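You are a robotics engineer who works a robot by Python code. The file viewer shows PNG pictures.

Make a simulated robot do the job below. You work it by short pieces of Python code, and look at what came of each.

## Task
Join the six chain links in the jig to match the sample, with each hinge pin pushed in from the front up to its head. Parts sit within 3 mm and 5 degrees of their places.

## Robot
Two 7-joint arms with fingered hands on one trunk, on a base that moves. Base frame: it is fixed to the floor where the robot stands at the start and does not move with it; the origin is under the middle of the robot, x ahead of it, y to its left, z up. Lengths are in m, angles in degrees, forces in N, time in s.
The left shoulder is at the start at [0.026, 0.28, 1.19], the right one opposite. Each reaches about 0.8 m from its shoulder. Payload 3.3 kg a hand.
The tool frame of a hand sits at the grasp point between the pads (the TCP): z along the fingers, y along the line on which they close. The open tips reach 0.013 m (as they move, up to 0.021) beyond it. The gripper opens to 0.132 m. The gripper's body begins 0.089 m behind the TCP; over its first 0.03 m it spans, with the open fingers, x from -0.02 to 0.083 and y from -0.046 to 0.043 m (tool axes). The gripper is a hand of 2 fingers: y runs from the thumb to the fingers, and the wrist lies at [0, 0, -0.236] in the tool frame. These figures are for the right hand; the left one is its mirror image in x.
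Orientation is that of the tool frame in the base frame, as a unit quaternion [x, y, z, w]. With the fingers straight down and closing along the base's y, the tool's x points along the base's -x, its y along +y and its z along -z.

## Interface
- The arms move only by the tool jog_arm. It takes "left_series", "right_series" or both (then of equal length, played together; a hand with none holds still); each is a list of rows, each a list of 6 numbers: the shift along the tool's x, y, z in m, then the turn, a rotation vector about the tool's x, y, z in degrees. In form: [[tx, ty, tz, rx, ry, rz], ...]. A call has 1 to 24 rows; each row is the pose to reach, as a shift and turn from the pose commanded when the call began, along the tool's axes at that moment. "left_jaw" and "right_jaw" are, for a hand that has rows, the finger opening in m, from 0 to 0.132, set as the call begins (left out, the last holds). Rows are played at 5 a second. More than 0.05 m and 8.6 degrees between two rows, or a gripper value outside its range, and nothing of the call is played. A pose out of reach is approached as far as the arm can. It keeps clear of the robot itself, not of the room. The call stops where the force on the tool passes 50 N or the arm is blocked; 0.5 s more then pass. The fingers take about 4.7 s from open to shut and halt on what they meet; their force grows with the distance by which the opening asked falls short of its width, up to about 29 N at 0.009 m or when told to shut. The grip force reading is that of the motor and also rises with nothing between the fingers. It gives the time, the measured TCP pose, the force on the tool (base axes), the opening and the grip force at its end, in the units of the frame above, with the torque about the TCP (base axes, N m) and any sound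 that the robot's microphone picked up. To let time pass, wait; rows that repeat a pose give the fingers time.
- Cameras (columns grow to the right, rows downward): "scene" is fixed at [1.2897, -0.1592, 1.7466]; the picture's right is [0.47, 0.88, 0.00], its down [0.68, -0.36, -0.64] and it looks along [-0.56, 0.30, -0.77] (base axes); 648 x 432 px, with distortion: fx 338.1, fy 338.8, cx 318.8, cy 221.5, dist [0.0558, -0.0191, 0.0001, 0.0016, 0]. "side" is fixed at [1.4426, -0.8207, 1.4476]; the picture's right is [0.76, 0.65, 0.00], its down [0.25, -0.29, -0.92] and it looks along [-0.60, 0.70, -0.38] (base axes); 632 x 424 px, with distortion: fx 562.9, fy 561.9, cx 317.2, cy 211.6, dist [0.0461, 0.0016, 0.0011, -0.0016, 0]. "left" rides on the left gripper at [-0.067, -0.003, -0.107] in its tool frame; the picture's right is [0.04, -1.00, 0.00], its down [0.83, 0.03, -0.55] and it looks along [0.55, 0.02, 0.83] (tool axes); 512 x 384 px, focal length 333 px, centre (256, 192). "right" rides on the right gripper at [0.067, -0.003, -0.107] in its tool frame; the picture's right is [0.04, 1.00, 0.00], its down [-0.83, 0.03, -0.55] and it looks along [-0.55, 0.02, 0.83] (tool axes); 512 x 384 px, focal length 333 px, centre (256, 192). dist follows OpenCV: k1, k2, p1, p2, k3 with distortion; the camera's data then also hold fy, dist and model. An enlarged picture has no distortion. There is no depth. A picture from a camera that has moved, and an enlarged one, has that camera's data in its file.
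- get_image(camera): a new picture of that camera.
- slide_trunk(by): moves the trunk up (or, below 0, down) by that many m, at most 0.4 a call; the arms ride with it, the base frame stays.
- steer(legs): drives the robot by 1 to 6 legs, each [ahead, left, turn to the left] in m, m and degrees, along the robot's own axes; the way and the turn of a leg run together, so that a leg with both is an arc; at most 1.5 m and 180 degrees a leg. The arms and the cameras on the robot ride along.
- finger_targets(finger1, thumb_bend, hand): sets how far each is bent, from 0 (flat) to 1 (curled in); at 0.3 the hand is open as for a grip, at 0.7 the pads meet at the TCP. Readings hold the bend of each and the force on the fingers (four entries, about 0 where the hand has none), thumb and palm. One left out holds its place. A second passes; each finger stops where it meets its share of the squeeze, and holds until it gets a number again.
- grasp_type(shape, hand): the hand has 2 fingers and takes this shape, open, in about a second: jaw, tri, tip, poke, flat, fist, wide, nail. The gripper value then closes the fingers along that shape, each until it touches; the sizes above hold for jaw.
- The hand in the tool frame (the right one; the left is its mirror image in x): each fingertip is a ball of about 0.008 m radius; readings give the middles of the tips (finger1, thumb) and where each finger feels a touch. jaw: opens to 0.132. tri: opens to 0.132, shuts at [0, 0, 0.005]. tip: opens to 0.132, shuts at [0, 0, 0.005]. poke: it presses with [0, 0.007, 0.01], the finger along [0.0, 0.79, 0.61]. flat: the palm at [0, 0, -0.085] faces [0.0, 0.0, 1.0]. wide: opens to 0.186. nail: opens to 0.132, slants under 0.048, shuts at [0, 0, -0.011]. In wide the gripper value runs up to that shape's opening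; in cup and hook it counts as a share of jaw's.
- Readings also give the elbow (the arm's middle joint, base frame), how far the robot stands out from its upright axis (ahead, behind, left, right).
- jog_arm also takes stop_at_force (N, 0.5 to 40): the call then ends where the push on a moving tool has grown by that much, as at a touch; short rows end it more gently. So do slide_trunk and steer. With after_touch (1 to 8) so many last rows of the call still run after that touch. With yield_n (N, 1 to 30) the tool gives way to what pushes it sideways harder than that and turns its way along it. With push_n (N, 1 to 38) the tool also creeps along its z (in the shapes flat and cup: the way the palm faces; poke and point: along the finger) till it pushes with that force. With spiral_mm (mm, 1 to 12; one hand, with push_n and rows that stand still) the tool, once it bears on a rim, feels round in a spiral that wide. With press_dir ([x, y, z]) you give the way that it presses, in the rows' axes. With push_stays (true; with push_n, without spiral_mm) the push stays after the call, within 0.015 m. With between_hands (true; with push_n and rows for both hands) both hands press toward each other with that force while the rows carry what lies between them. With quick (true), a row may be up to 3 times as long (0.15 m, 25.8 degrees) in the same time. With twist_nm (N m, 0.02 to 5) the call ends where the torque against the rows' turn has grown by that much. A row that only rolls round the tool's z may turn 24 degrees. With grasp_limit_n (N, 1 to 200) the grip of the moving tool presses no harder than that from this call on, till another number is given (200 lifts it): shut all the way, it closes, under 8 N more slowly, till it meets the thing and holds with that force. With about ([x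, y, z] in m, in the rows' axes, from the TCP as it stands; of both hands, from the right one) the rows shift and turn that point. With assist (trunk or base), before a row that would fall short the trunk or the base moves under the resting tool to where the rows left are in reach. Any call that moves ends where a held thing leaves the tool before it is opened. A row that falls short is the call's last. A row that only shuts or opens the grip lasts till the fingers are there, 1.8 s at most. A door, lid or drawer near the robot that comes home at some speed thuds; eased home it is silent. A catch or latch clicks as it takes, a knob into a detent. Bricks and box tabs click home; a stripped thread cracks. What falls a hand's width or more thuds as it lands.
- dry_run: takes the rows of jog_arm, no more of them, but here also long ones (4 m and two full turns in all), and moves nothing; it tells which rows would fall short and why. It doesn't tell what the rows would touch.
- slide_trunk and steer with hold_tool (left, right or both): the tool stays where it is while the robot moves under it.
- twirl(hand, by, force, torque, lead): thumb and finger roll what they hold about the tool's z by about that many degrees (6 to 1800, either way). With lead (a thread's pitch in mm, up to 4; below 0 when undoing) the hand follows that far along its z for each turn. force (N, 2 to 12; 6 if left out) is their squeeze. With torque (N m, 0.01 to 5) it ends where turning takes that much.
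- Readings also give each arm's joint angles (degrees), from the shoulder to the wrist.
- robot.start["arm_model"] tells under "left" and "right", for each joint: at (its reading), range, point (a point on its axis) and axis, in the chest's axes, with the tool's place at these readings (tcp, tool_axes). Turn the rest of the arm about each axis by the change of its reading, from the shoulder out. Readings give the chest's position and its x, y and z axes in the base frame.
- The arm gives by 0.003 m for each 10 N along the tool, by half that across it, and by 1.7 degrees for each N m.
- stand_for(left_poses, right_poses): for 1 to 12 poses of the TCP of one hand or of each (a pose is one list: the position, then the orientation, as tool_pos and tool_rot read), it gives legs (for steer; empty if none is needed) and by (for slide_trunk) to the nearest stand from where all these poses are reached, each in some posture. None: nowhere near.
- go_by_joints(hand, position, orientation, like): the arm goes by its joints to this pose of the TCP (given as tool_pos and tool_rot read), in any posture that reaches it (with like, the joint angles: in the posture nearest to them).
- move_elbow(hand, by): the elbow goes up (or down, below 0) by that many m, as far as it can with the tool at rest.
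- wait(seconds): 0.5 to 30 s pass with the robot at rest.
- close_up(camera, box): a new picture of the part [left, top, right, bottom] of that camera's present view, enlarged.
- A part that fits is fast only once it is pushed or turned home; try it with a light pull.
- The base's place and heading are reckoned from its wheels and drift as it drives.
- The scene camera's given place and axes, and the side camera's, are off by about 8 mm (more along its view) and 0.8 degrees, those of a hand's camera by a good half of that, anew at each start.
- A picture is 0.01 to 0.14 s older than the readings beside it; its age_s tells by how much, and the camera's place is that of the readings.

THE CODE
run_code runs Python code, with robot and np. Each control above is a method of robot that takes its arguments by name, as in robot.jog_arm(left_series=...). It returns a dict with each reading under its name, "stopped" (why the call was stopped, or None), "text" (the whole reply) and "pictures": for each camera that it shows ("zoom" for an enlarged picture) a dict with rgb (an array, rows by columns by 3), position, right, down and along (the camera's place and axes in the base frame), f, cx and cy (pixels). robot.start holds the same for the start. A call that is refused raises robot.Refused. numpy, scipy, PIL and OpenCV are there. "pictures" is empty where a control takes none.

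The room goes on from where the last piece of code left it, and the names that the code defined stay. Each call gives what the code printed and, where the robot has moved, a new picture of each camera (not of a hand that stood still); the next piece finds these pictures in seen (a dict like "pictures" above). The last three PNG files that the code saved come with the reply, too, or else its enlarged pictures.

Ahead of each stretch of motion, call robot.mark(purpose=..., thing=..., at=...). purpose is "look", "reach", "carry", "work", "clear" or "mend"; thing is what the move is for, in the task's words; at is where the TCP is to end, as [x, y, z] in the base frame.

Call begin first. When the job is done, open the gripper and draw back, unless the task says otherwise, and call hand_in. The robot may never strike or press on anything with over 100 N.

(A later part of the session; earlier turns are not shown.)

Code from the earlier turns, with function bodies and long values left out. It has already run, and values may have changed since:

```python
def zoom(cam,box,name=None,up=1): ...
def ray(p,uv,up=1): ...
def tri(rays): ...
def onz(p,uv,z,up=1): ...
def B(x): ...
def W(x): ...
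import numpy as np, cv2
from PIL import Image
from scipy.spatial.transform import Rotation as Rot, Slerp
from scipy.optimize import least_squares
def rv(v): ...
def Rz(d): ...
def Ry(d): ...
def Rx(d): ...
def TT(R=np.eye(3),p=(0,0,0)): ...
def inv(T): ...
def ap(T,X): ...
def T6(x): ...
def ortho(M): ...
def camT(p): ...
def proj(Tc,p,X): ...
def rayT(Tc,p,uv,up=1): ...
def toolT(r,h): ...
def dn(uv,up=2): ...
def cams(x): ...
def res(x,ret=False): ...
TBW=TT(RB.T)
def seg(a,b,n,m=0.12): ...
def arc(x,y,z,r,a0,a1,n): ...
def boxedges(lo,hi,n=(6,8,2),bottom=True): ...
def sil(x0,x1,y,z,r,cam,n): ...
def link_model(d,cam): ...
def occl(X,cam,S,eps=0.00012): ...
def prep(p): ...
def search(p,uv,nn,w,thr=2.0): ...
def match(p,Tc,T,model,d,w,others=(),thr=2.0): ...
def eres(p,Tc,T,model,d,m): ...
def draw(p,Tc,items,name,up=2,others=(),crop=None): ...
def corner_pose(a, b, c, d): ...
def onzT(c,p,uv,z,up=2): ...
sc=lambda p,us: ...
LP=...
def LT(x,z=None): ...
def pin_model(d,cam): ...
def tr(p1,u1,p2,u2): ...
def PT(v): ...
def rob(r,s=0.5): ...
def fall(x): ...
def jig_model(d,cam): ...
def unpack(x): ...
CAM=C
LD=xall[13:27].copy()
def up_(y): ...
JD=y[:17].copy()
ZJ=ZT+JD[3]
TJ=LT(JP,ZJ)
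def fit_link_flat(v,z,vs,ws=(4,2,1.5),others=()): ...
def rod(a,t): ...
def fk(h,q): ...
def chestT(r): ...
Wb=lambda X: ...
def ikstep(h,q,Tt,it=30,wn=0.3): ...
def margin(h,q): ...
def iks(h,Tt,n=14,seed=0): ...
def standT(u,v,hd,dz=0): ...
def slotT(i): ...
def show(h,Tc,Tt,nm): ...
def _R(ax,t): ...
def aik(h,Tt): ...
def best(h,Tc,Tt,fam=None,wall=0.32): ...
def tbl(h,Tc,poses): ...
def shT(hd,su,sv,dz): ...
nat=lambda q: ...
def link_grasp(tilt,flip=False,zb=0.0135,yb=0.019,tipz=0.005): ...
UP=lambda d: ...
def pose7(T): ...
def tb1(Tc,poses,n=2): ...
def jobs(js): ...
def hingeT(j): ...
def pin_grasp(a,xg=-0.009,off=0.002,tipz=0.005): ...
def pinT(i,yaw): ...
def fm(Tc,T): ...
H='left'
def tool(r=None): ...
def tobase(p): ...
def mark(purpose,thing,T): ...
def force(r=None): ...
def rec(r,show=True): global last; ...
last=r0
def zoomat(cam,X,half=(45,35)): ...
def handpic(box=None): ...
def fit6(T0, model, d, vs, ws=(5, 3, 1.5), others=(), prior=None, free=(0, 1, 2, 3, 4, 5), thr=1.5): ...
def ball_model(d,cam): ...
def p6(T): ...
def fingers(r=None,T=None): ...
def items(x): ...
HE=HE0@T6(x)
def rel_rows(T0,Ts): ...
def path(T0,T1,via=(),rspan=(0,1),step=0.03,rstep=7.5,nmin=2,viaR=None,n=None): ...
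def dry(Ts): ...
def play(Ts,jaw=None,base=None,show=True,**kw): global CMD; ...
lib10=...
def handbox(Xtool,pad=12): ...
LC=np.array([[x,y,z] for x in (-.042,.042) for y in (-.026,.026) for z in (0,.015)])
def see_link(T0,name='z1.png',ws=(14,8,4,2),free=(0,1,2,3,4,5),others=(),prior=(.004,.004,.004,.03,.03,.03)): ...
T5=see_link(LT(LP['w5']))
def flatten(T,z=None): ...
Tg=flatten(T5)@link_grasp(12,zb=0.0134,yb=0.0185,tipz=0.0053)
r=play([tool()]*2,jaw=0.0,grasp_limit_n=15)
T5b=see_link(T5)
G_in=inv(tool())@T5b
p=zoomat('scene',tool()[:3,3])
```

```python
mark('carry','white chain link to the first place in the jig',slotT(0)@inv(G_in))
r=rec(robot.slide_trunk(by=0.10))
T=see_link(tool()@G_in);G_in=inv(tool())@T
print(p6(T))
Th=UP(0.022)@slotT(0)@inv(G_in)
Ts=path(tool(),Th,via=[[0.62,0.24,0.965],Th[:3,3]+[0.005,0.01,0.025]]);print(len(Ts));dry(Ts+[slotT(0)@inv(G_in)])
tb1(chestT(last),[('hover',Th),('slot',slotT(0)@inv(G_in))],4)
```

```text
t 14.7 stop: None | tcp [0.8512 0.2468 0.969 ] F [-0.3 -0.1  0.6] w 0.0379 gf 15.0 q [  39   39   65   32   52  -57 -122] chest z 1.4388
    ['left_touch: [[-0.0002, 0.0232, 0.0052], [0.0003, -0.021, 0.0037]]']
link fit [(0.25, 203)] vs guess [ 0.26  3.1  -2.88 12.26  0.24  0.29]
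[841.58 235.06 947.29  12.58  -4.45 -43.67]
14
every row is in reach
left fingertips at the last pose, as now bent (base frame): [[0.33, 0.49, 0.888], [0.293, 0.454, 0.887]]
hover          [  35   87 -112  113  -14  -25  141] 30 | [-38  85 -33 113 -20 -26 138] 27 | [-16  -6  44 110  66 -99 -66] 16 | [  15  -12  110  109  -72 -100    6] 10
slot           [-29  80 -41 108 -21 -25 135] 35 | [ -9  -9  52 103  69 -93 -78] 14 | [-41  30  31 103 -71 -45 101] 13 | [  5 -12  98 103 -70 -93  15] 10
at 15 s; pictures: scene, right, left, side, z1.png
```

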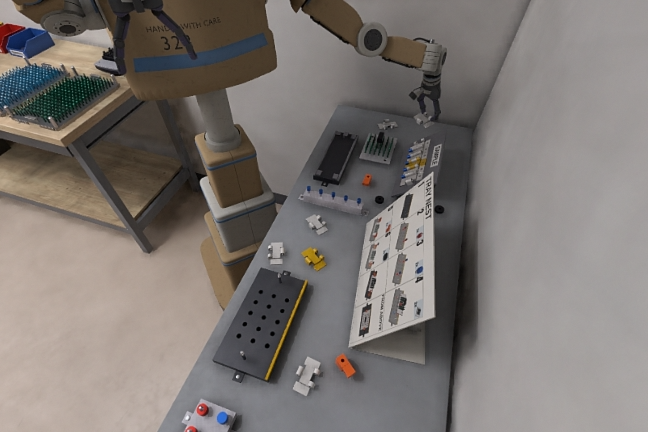

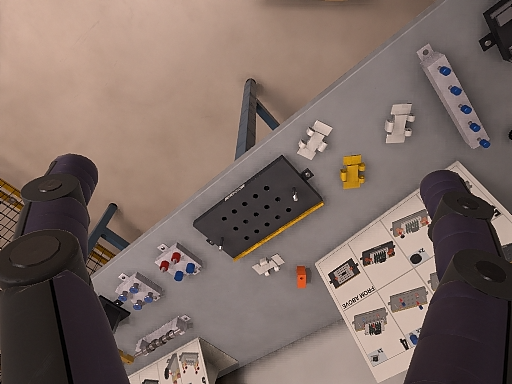

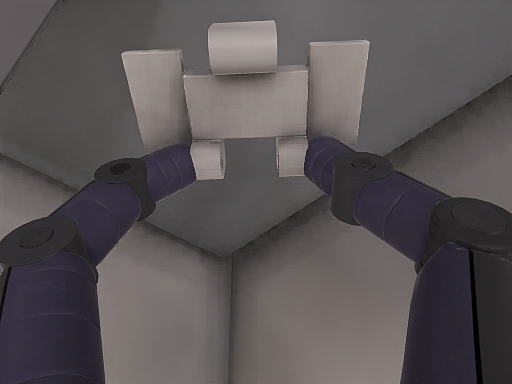

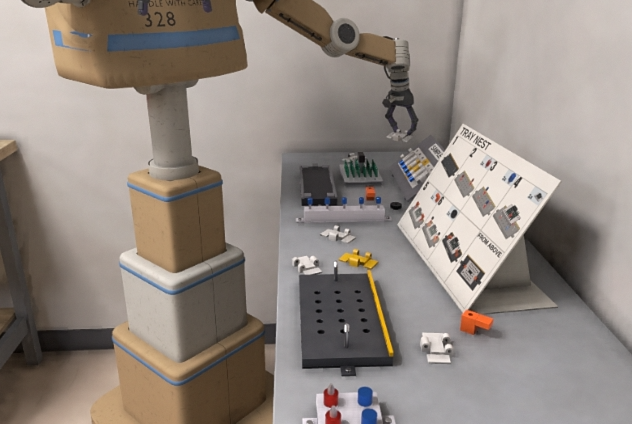

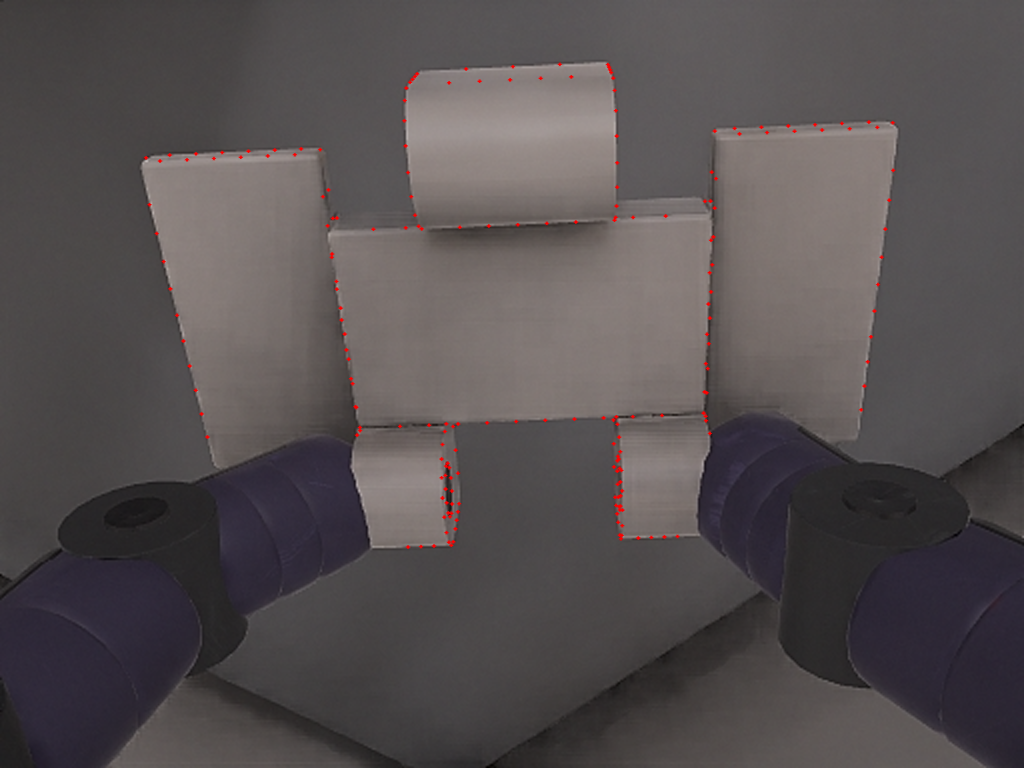

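```python
g=robot.get_image(camera='left');print(g['text'][:200])
T=see_link(tool()@G_in,prior=(.004,.004,.004,.2,.03,.03))
g=robot.get_image(camera='left');print(g['text'][:200])
```

```text
taken
link fit [(0.27, 203)] vs guess [ 0.03  0.03 -0.05  0.13 -0.05 -0.01]
taken
at 15 s; pictures: z1.png
```

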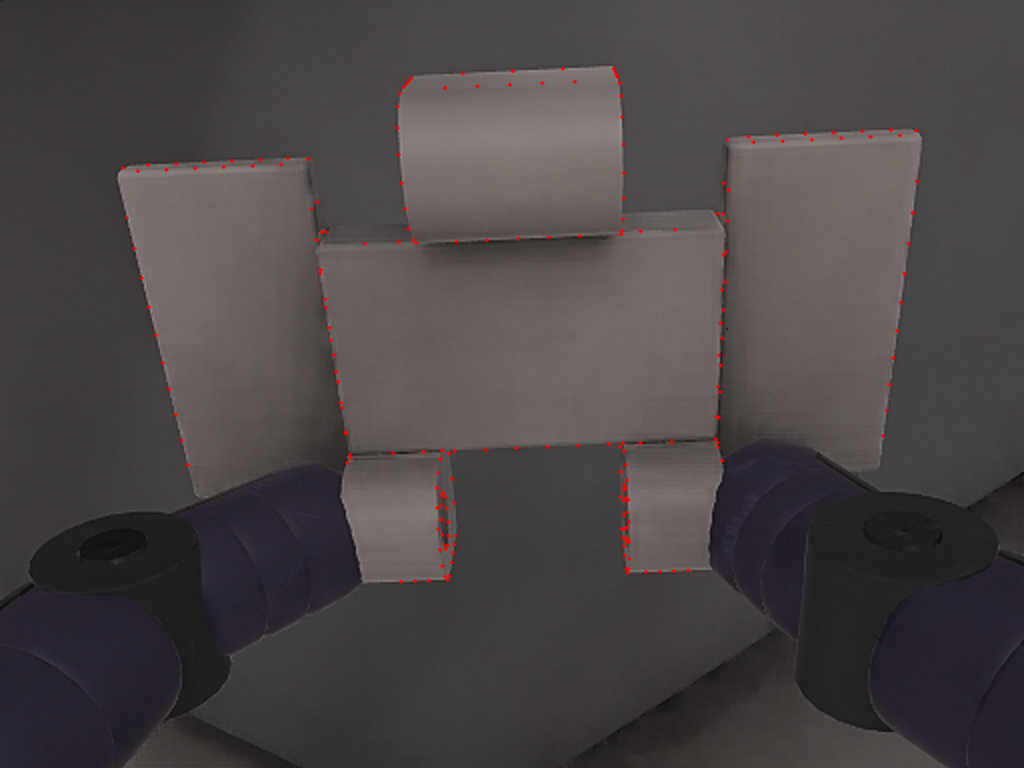

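```python
G_in=inv(tool())@T
Th=UP(0.018)@slotT(0)@inv(G_in)
Ts=path(tool(),Th,via=[[0.62,0.25,0.965],Th[:3,3]+[0.003,0.005,0.025]])
r=play(Ts)
T=see_link(tool()@G_in,prior=(.004,.004,.004,.2,.03,.03));G_in=inv(tool())@T
print(p6(inv(slotT(0))@T))
```

```text
t 18.9 stop: None | tcp [0.5505 0.1309 0.9084] F [-0.6 -0.2  0.2] w 0.038 gf 15.5 q [-15  -6  44 109  68 -98 -69] chest z 1.4407
    ['left_touch: [[-0.0001, 0.0235, 0.0049], [-0.0003, -0.0208, 0.0035]]', "left joints allow a turn about the tool's z of: [90.0, -240.0]"]
    off aim [-1.03 -0.26  0.  ] [-0.02 -0.26  0.22] tips [  0.3  26.5   4.2   0.7 -25.2   4.2]
link fit [(0.29, 209)] vs guess [ 0.08  0.29 -0.24  1.07  0.07  0.22]
[-0.79  0.04 17.77  1.05 -0.19  0.44]
at 19 s; pictures: scene, left, side, z1.png
```

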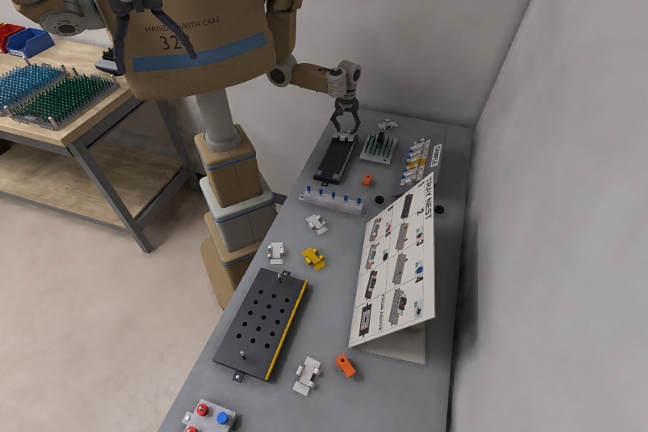

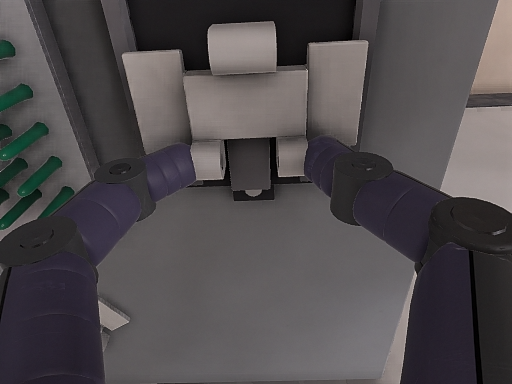

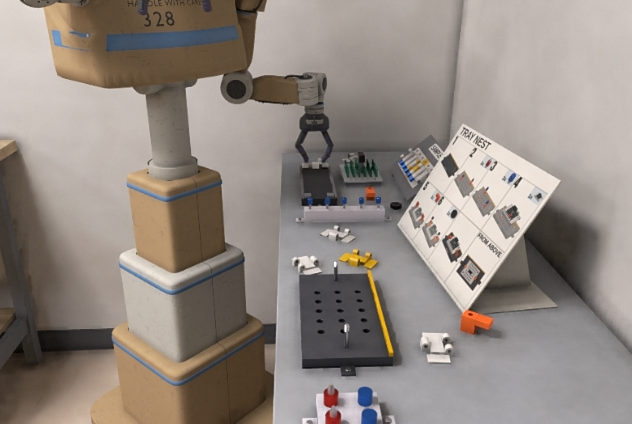

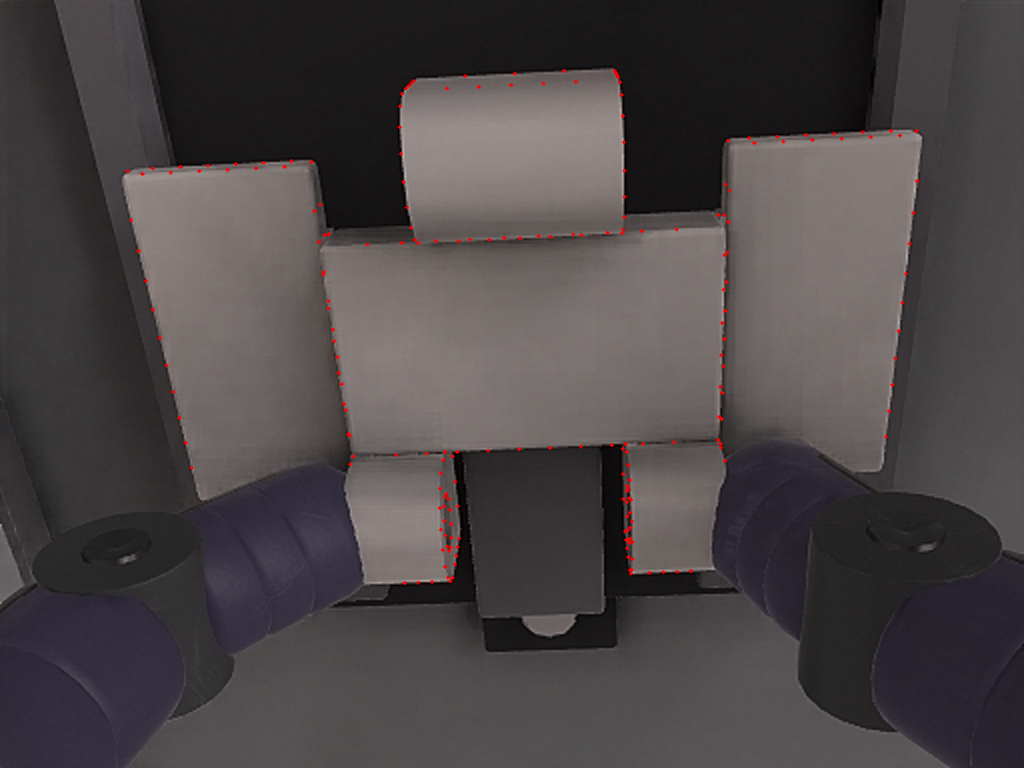

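```python
lib11=r'''
PLACED=[]
def solids(T,model,d): return (T,model(d,np.array([1.,1,1]))[2])
def fixed_fit(T0,model,d,name='z2.png',ws=(4,2,1.5),others=(),prior=(.003,.003,.003,.01,.01,.01),free=(0,1,2,3,4,5),ps=None):
    ps=ps or {c:zoomat(c,T0[:3,3]) for c in CAM}
    T,e=fit6(T0,model,d,[(ps[c],CAM[c]) for c in CAM],ws,others,prior,free)
    if name:
        ims=[]
        for c in CAM:
            im=draw(ps[c],CAM[c],[(T,model,d)],None,4,others);u=((proj(CAM[c],ps[c],T[:3,3])+.5)*4).astype(int)
            x0=np.clip(u[0]-560,0,im.shape[1]-1120);y0=np.clip(u[1]-300,0,im.shape[0]-520);ims.append(im[y0:y0+520,x0:x0+1120])
        Image.fromarray(np.vstack(ims)).save(name)
    return T,e
def hand_loc(Tt,held=(),box=(64,0,448,288),name='z3.png',ws=(5,3,1.5),p=None):
    # tool pose from the jig and the placed links in the hand camera
    p=p or handpic(list(box));x=np.zeros(6);its=[(TJ,jig_model,JD)]+[(T,link_model,LD) for T in PLACED]
    for w in ws:
        T=Tt@T6(x);occ=[fingers(T=T)]+[solids(T@G,m,d) for G,m,d in held]+EXTRA
        ms=[match(p,T@HE,*it,w,occ+[solids(*o) for o in its if o is not it],1.5) for it in its]
        x=least_squares(lambda x:np.concatenate([rob(eres(p,Tt@T6(x)@HE,*it,m),max(.5,w/4)) for it,m in zip(its,ms) if len(m[0])]+[x/np.array([.001]*3+[.001]*3)]),x,x_scale=1e-3,max_nfev=10).x
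    T=Tt@T6(x)
    if name: draw(p,T@HE,its,name,2,occ)
    return T,[len(m[0]) for m in ms]
EXTRA=[]
'''
exec(lib11)
Tf,e=fixed_fit(T,link_model,LD,others=[fingers()]);print('fixed',p6(inv(slotT(0))@Tf),e)
Tt,e=hand_loc(tool(),[(G_in,link_model,LD)]);print('hand',p6(inv(slotT(0))@Tt@G_in),e)
```

```text
fixed [-0.88 -1.56 18.38  1.85 -0.35  0.14] [(0.23, 205), (0.35, 225)]
hand [-0.96 -1.06 18.3   1.05 -0.18  0.43] [51]
at 19 s; pictures: z2.png, z3.png
```

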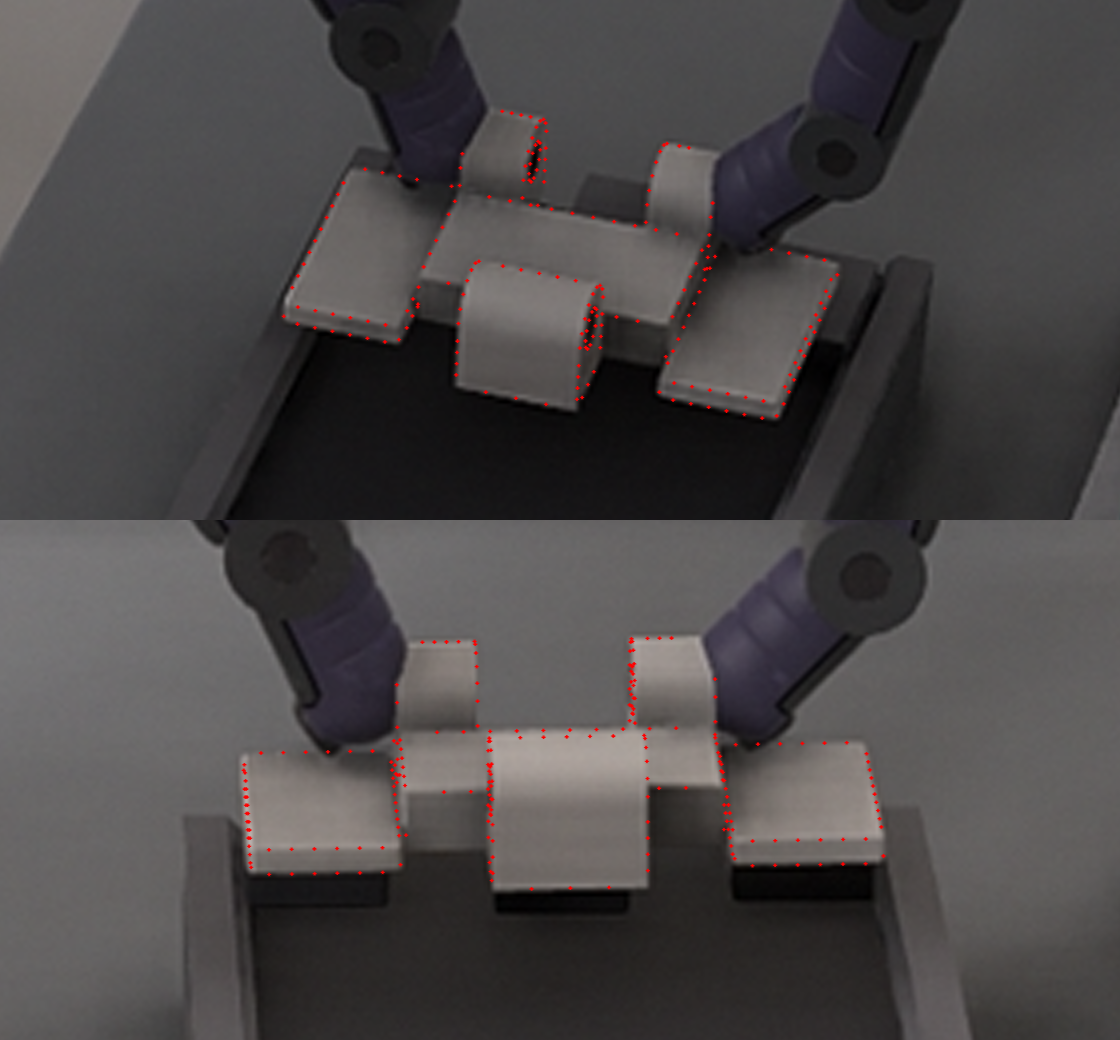

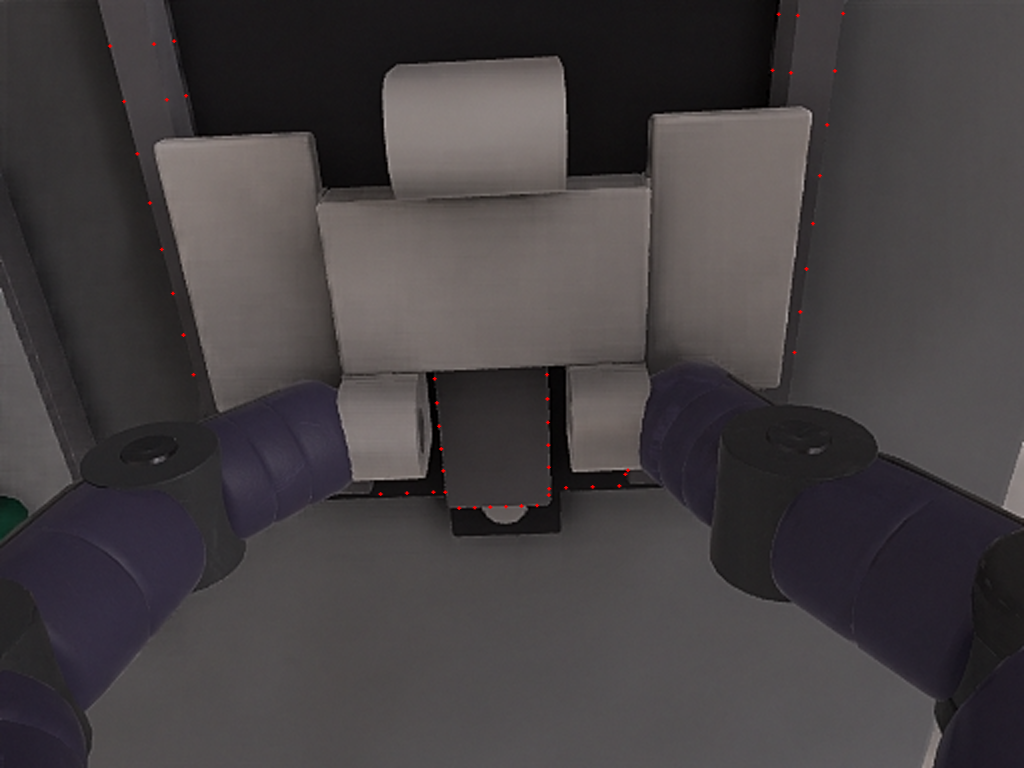

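```python
lib12=r'''
def blend(Ta,Tb,w=0.5):
    D=inv(Ta)@Tb;return Ta@T6(w*np.r_[D[:3,3],Rot.from_matrix(D[:3,:3]).as_rotvec()])
def measure_held(i,guess=None,show=True):
    global G_in
    T=see_link(tool()@G_in,name=None,ws=(8,4,2),prior=(.004,.004,.004,.2,.03,.03));G_in=inv(tool())@T
    Tf,e=fixed_fit(T if guess is None else guess,link_model,LD,'z2.png' if show else None,others=[fingers()]+[solids(P_,link_model,LD) for P_ in PLACED])
    Tt,e2=hand_loc(TT(tool()[:3,:3],tool()[:3,3]+Tf[:3,3]-T[:3,3]),[(G_in,link_model,LD)],name='z3.png' if show else None)
    S=inv(slotT(i));print(' read ',p6(S@T),'\n fixed',p6(S@Tf),e,'\n hand ',p6(S@Tt@G_in),e2)
    return blend(Tf,Tt@G_in)
def move_held(Tnow,Tgoal,n=2,via=None,**kw):
    T0=tool();T1=Tgoal@inv(Tnow)@T0
    return play(path(T0,T1,n=n,via=[] if via is None else [T1[:3,3]+via]),**kw)
'''
exec(lib12)
Tl=blend(Tf,Tt@G_in)
r=move_held(Tl,slotT(0)@TT(p=[0,-0.0002,0.007]),n=2)
Tl=measure_held(0)
```

```text
t 19.6 stop: None | tcp [0.5514 0.1313 0.8985] F [-0.2  0.5  0.5] w 0.038 gf 15.0 q [-10  -8  52 105  67 -96 -76] chest z 1.4407
    ['left_touch: [[-0.0001, 0.0232, 0.0049], [-0.0004, -0.021, 0.0049]]', "left joints allow a turn about the tool's z of: [80.0, -250.0]"]
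    off aim [-0.27 -1.11  1.96] [ 0.08  0.02 -0.09] tips [  0.3  26.5   4.2   0.7 -25.2   4.2]
link fit [(0.3, 211)] vs guess [ 0.01 -0.   -0.07 -0.05 -0.03  0.01]
 read  [-0.15  0.04  8.27 -0.36  0.07  0.08] 
 fixed [-0.38 -1.22  7.69  0.43 -0.14 -0.38] [(0.24, 211), (0.4, 232)] 
 hand  [-0.41 -1.58  7.53 -0.37  0.07  0.07] [61]
at 20 s; pictures: scene, left, side, z2.png, z3.png
```

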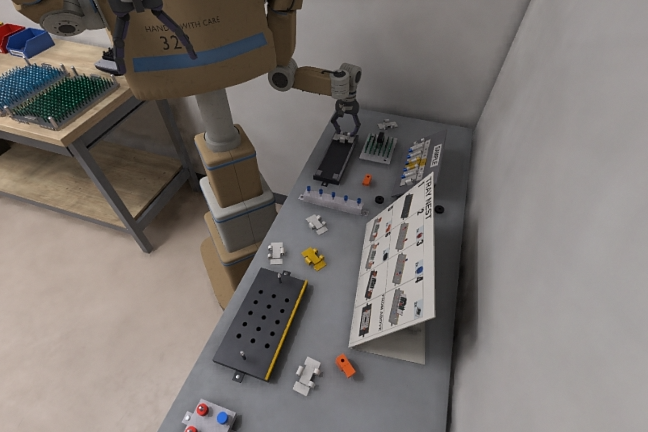

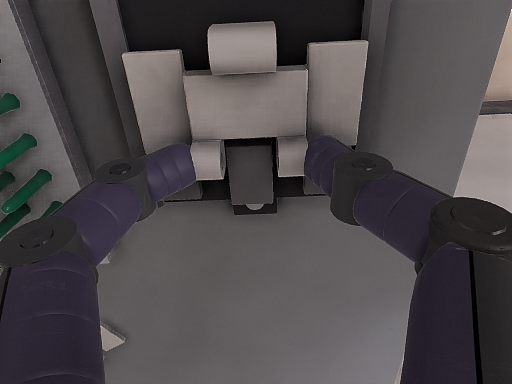

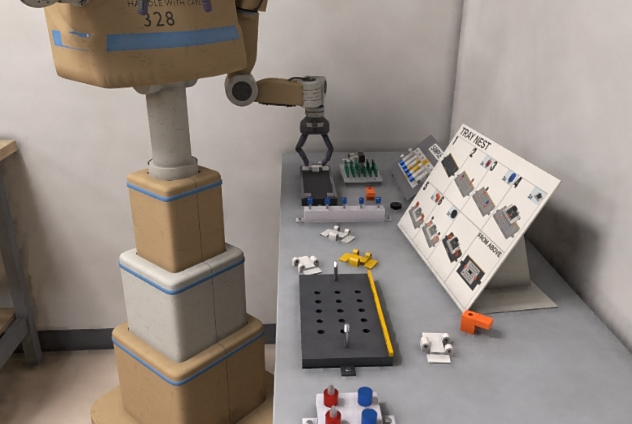

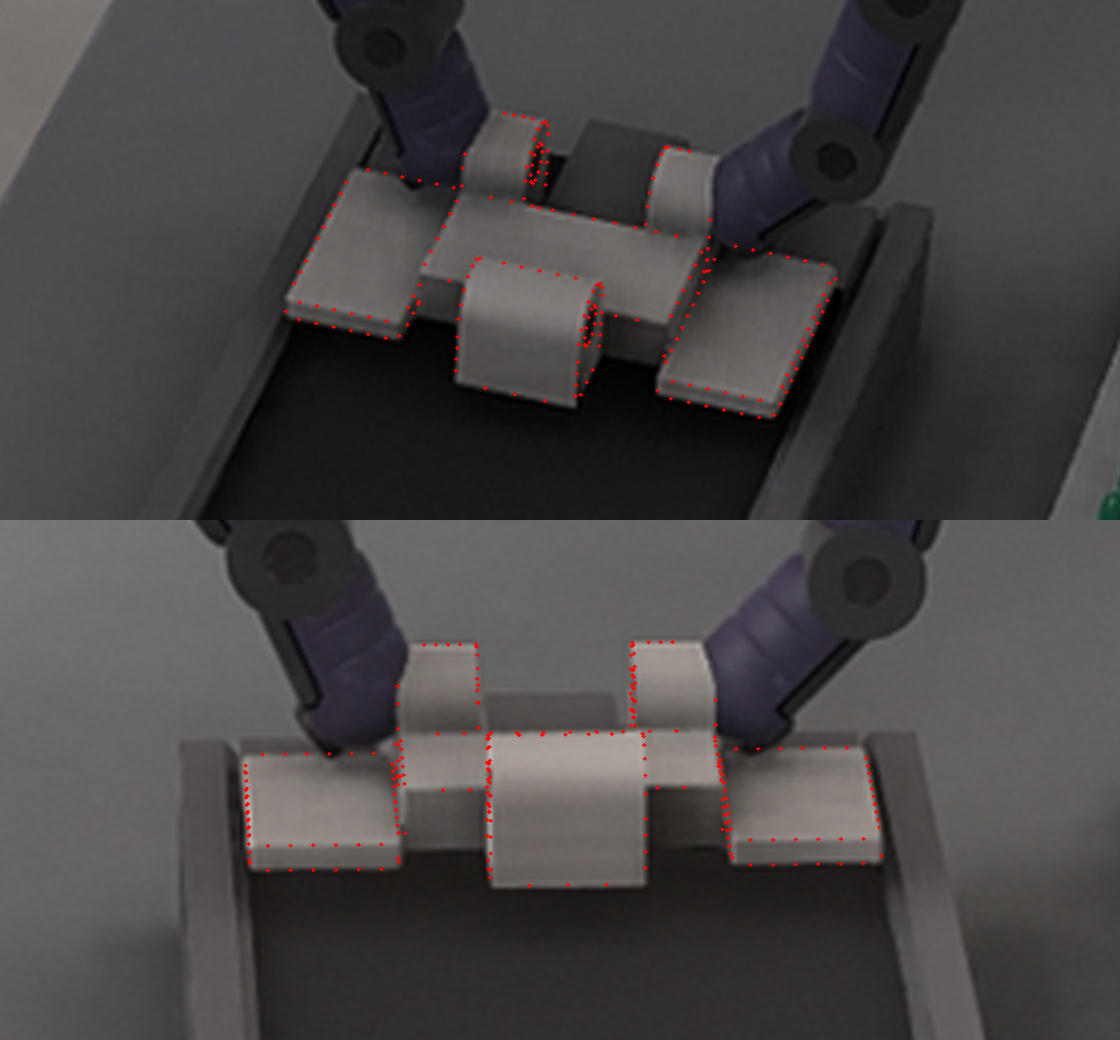

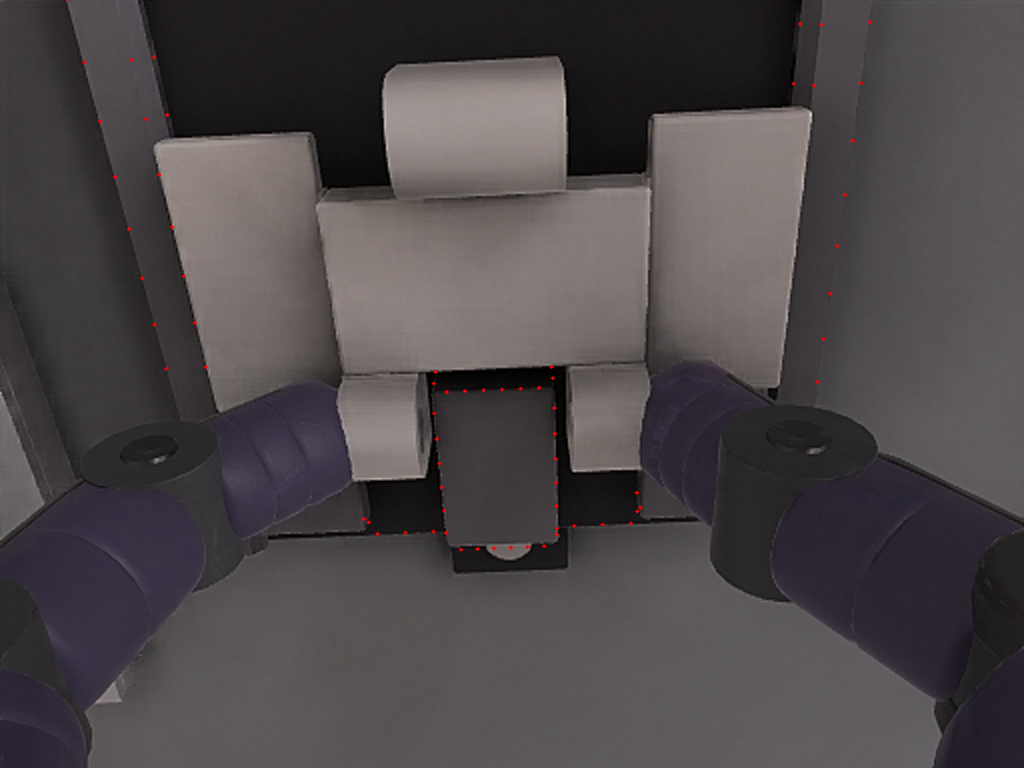

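```python
Tl=measure_held(0,show=False)
g=robot.get_image(camera='left');print(list(g))
d=robot.dry_run(left_series=[[0,0,0,0,0,0]]);print(list(d),d['text'])
print(ap(inv(TBW)@toolT(last,H),last['left_fingertips']))
```

```text
link fit [(0.29, 214)] vs guess [-0.   -0.    0.   -0.01  0.   -0.01]
 read  [-0.16  0.04  8.27 -0.38  0.07  0.07] 
 fixed [-0.37 -1.2   7.68  0.44 -0.16 -0.38] [(0.24, 211), (0.4, 232)] 
 hand  [-0.41 -1.58  7.53 -0.38  0.08  0.06] [61]
['stopped', 'text', 'taken', 'pictures']
['stopped', 'text', 'every row is in reach', 'left fingertips at the last pose, as now bent (base frame)', 'pictures'] every row is in reach
left fingertips at the last pose, as now bent (base frame): [[0.33, 0.492, 0.894], [0.292, 0.456, 0.894]]
[[0.3293 0.4922 0.8944]
 [0.2916 0.4568 0.8942]]
at 20 s; pictures: scene, side, 066_zoom.png, 067_zoom.png, 068_zoom.png
```

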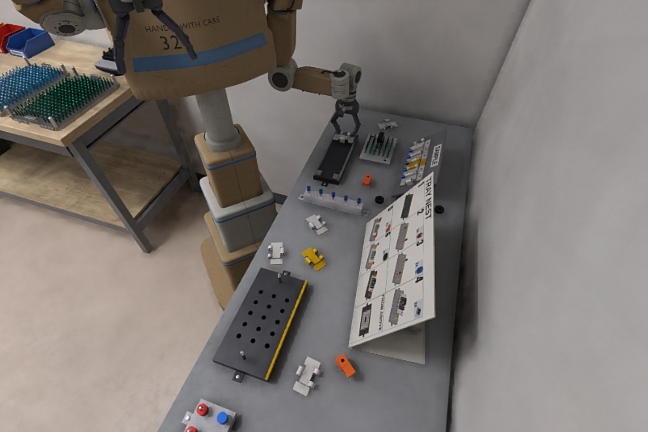

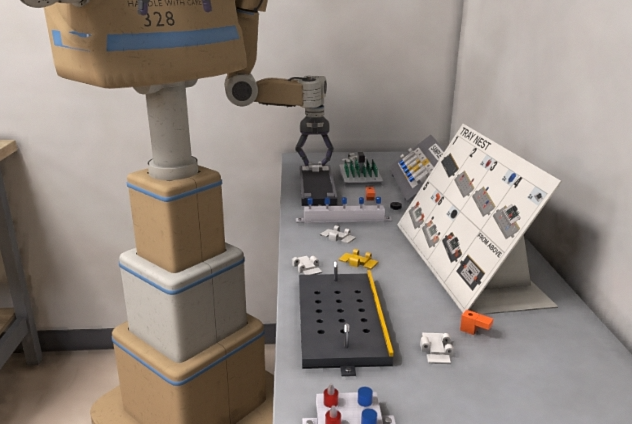

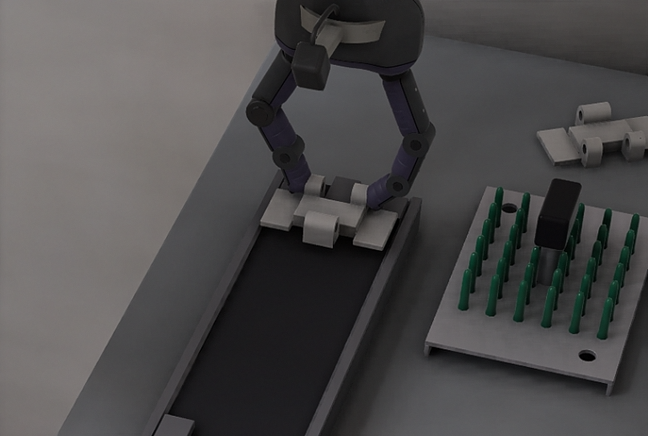

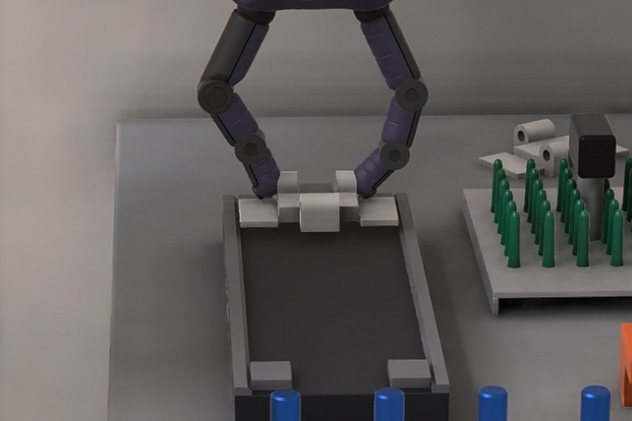

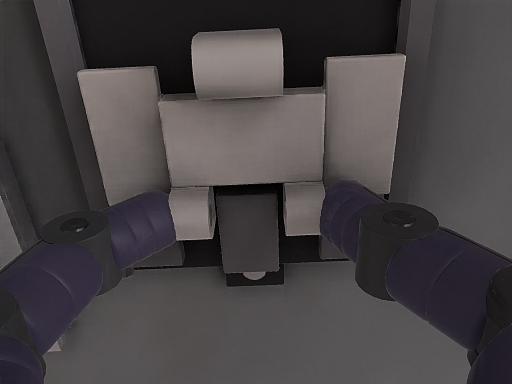

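```python
r=move_held(Tl,slotT(0)@TT(p=[-0.0001,-0.0006,-0.0003]),n=5,stop_at_force=3)
Tl=measure_held(0,show=False)
def tiny(): Image.new('RGB',(8,8)).save('z0.png')
tiny()
```

```text
t 21.2 stop: stopped in row 5 (left hand): the force on the tool changed by as much as was asked; the commanded pose now lies on the row's line, as far along as the tool got | tcp [0.5519 0.1321 0.8923] F [ 0.1 -0.2  1.2] w 0.0382 gf 14.7 q [ -8  -9  54 104  67 -94 -78] chest z 1.4407
    ['left_touch: [[-0.0001, 0.0226, 0.0055], [-0.0002, -0.0213, 0.0047]]', "left joints allow a turn about the tool's z of: [70.0, -260.0]", "stopped in row 5 (left hand): the force on the tool changed by as much as was asked; the commanded pose now lies on the row's line, as far along as the tool got"]
    off aim [ 0.3  -0.08  1.71] [ 0.14  0.   -0.16] tips [  0.3  26.5   4.2   0.7 -25.2   4.2]
link fit [(0.31, 214)] vs guess [0.07 0.01 0.15 0.05 0.08 0.  ]
 read  [ 0.45  0.8   2.18 -0.23  0.2   0.07] 
 fixed [-0.52 -0.14  2.03  0.32 -0.24 -0.33] [(0.23, 204), (0.42, 227)] 
 hand  [-0.46 -0.53  1.98 -0.23  0.2   0.06] [75]
at 21 s; pictures: scene, left, side, z0.png
```

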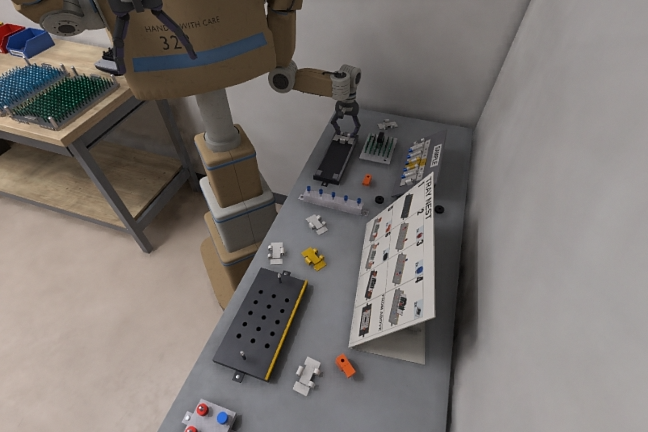

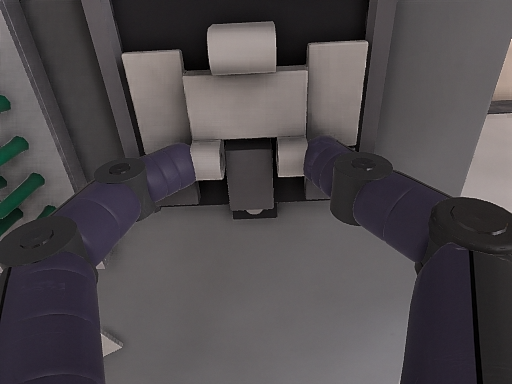

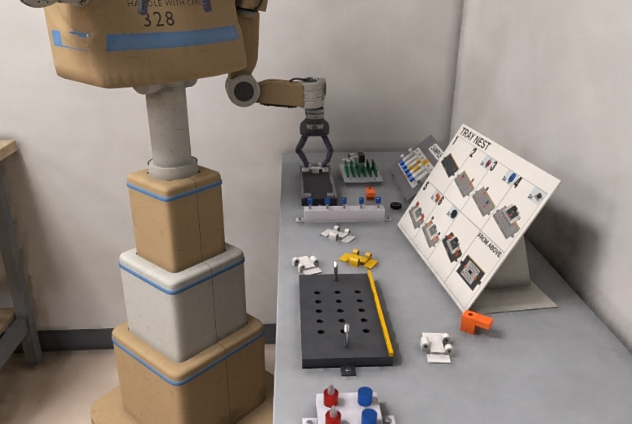

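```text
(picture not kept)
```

```python
r=move_held(Tl,slotT(0)@TT(p=[0.0,0.0001,0.0]),n=2,stop_at_force=6)
Tl=measure_held(0,show=False);tiny()
```

```text
t 22.5 stop: stopped in row 2 (left hand): the force on the tool changed by as much as was asked; the commanded pose now lies on the row's line, as far along as the tool got | tcp [0.5526 0.1317 0.8925] F [ 0.6 -0.1  0.6] w 0.0382 gf 14.9 q [ -8  -9  54 103  67 -94 -78] chest z 1.4407
    ['left_touch: [[0.0003, 0.0228, 0.0055], [0.0006, -0.021, 0.0047]]', "left joints allow a turn about the tool's z of: [70.0, -260.0]", "stopped in row 2 (left hand): the force on the tool changed by as much as was asked; the commanded pose now lies on the row's line, as far along as the tool got"]
    off aim [ 0.27 -0.85  2.22] [ 0.05 -0.02 -0.13] tips [  0.3  26.5   4.2   0.7 -25.2   4.2]
link fit [(0.27, 213)] vs guess [ 0.    0.02 -0.07  0.08  0.04 -0.04]
 read  [ 1.17  0.41  2.31 -0.15  0.24  0.03] 
 fixed [ 0.28  0.57  1.94  0.61 -0.22 -0.36] [(0.23, 202), (0.38, 229)] 
 hand  [ 0.3   0.13  1.87 -0.16  0.24  0.02] [66]
at 22 s; pictures: scene, side, z0.png
```

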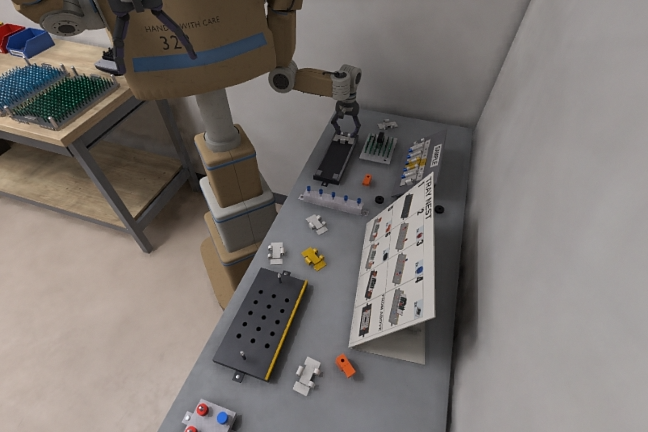

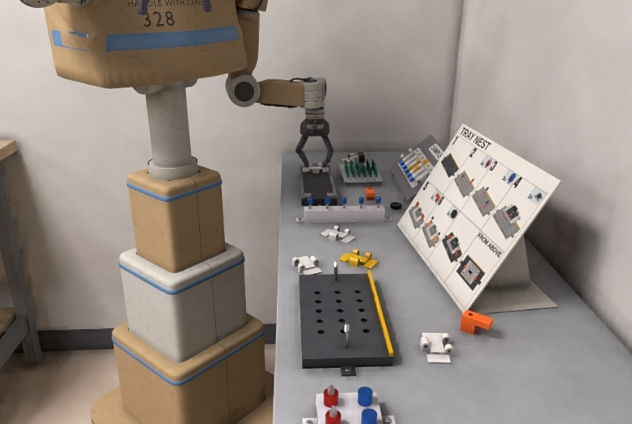

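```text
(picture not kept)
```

```python
def closeview(X,name='z1.png',half=(110,55),up=5,gain=1.5):
    ims=[]
    for c in CAM:
        p=zoomat(c,X);u=proj(CAM[c],p,np.array(X)).astype(int);x0=np.clip(u[0]-half[0],0,p['rgb'].shape[1]-2*half[0]);y0=np.clip(u[1]-half[1],0,p['rgb'].shape[0]-2*half[1])
        im=p['rgb'][y0:y0+2*half[1],x0:x0+2*half[0]];im=(255*(im/max(im.max(),1))**(1/gain)).astype(np.uint8);ims.append(cv2.resize(im,None,fx=up,fy=up,interpolation=cv2.INTER_CUBIC))
    Image.fromarray(np.vstack(ims)).save(name)
closeview(Tl[:3,3]+[0,0,0.008]);print(last['left_finger forces'])
```

```text
[22.0, 0.0, 0.0, 0.0, 17.5, 0.0]
at 22 s; pictures: z1.png
```

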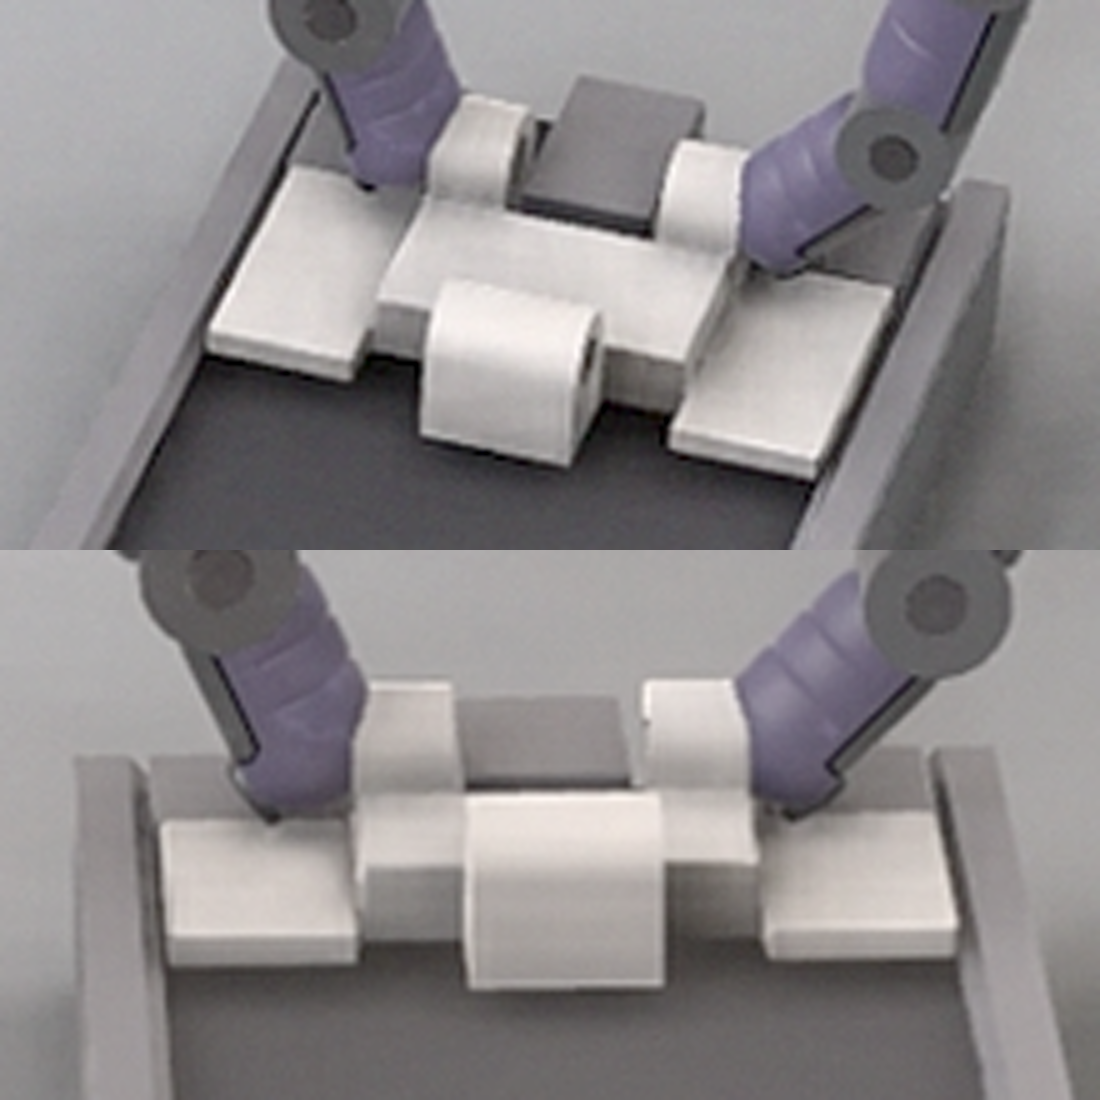

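```python
mark('clear','first chain link',tool())
r=play([tool()],jaw=0.054)
def see_placed(i,guess=None):
    T0=guess if guess is not None else slotT(i);o=[fingers()]+[solids(P_,link_model,LD) for j,P_ in enumerate(PLACED) if j!=i]
    Tf,e=fixed_fit(T0,link_model,LD,None,others=o,prior=(.003,.003,.003,.02,.02,.02));print('placed',i,'free',p6(inv(slotT(i))@Tf),e)
    Tf,e=fixed_fit(flatten(Tf,ZJ),link_model,LD,None,ws=(2,1.5),others=o,free=(0,1,5));print('   flat',p6(inv(slotT(i))@Tf),e)
    return Tf
PLACED=[see_placed(0)]
def turn(R0,deg,n=3): return [Rz(deg*k/n)@R0 for k in range(1,n)]
def thin(Ts,n): return [Ts[int(round(i))] for i in np.linspace(0,len(Ts)-1,n+1)[1:]]
for fl,d1 in ((False,-148),(True,32)):
    Tg=LT(LP['w4'])@link_grasp(8,fl);Tp=slotT(1)@link_grasp(0,fl)
    A=path(tool(),UP(.025)@Tg,via=[tool()[:3,3]+[0,0,.04],Tg[:3,3]+[0,0,.06]],rspan=(.08,.95),viaR=turn(tool()[:3,:3],d1))
    Bp=path(Tg,UP(.022)@Tp,via=[Tg[:3,3]+[0,0,.07],Tp[:3,3]+[0.02,0.1,.05],Tp[:3,3]+[0,0,.04]],rspan=(.08,.95),viaR=turn(Tg[:3,:3],148))
    print(fl,len(A),len(Bp));dry(thin(A,10)+[Tg]+thin(Bp,12)+[Tp])
tiny()
```

```text
t 23.8 stop: None | tcp [0.5518 0.1321 0.8922] F [-3.7 -0.2  1.3] w 0.0556 gf 13.8 q [ -8  -9  54 104  67 -94 -78] chest z 1.4408
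    ['left_mean force: [-0.33, -0.34, 1.65]', 'left_touch: [[0.0047, 0.0347, 0.0137], [0.0029, -0.041, 0.0146]]', 'right_mean force: [-0.14, 0.05, -0.19]', "left joints allow a turn about the tool's z of: [70.0, -260.0]"]
    off aim [-0.86  0.41 -0.3 ] [ 0.04 -0.11  0.  ] tips [ -0.1  35.    5.5   0.  -37.9   4.7]
placed 0 free [-0.09  0.41 -0.13  0.33 -0.03 -0.18] [(0.27, 243), (0.37, 260)]
   flat [-0.09  0.21  0.    0.    0.   -0.22] [(0.26, 239), (0.31, 261)]
False 23 24
left hand would fall short: row 23 (row 23: the arm would meet the robot's body; short by 0.01 m and 1.0 degrees; another posture of the arm reaches the last pose; with assist the robot looks for a place from which the rows are in reach)
left fingertips at the last pose, as now bent (base frame): [[0.363, 0.471, 0.886], [0.312, 0.42, 0.886]]
True 11 24
left hand would fall short: row 23, 24 (row 23: the arm would meet the robot's body; short by 0.003 m and 42.0 degrees; another posture of the arm reaches the last pose; with assist the robot looks for a place from which the rows are in reach)
left fingertips at the last pose, as now bent (base frame): [[0.313, 0.422, 0.886], [0.365, 0.472, 0.885]]
at 24 s; pictures: scene, left, side, z0.png
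```

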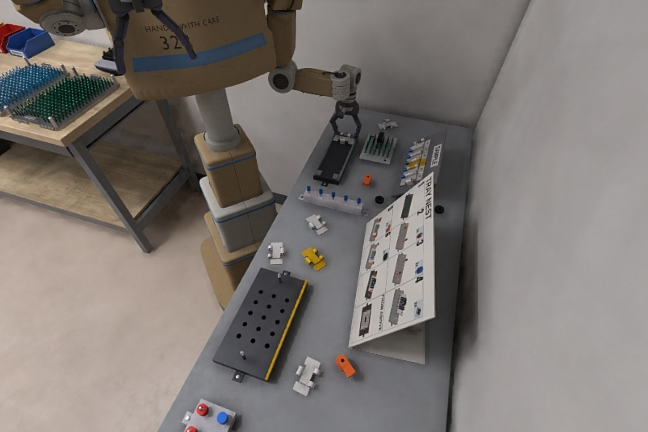

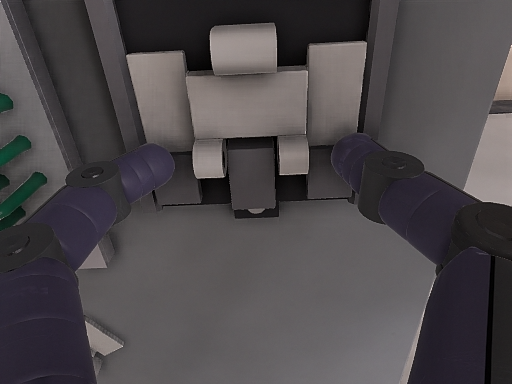

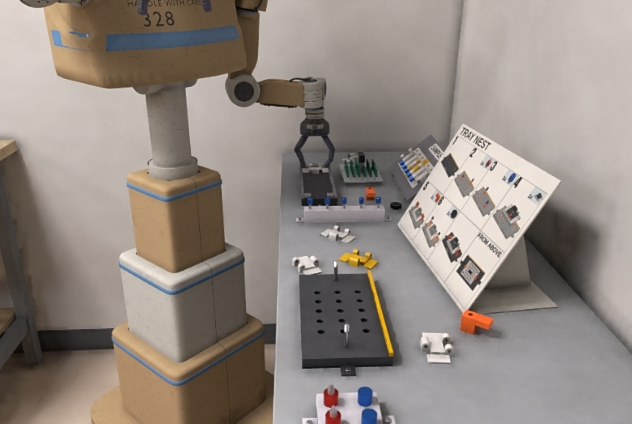

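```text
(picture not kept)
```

```python
Tg=LT(LP['w4'])@link_grasp(6)
A=path(tool(),UP(.024)@Tg,via=[tool()[:3,3]+[0,0,.05],Tg[:3,3]+[0,0,.07]],rspan=(.08,.95),viaR=turn(tool()[:3,:3],-148),n=24)
mark('reach','white chain link near the wall',Tg)
r=play(A)
T4=see_link(LT(LP['w4']),name=None)
print(ap(inv(T4)@tool(),last['left_fingertips'])*1000);tiny()
```

```text
t 24.4 stop: stopped in row 2 (left hand): the held thing left the tool; the commanded pose is now the measured one | tcp [0.5512 0.1319 0.9009] F [ 0.5  0.7 -0.7] w 0.0556 gf 0.0 q [-11  -7  50 106  67 -97 -74] chest z 1.4407
    ["left joints allow a turn about the tool's z of: [80.0, -250.0]", 'stopped in row 2 (left hand): the held thing left the tool; the commanded pose is now the measured one']
    off aim [-157.88 -150.2     8.57] [ -3.15  10.35 147.45] tips [  0.2  37.3   6.2   0.  -35.1   5. ]
link fit [(None, 0)] vs guess [0. 0. 0. 0. 0. 0.]
[[181.9943  81.7817  44.9263]
 [243.3264  43.3039  45.9613]]
at 24 s; pictures: scene, left, side, z0.png
```

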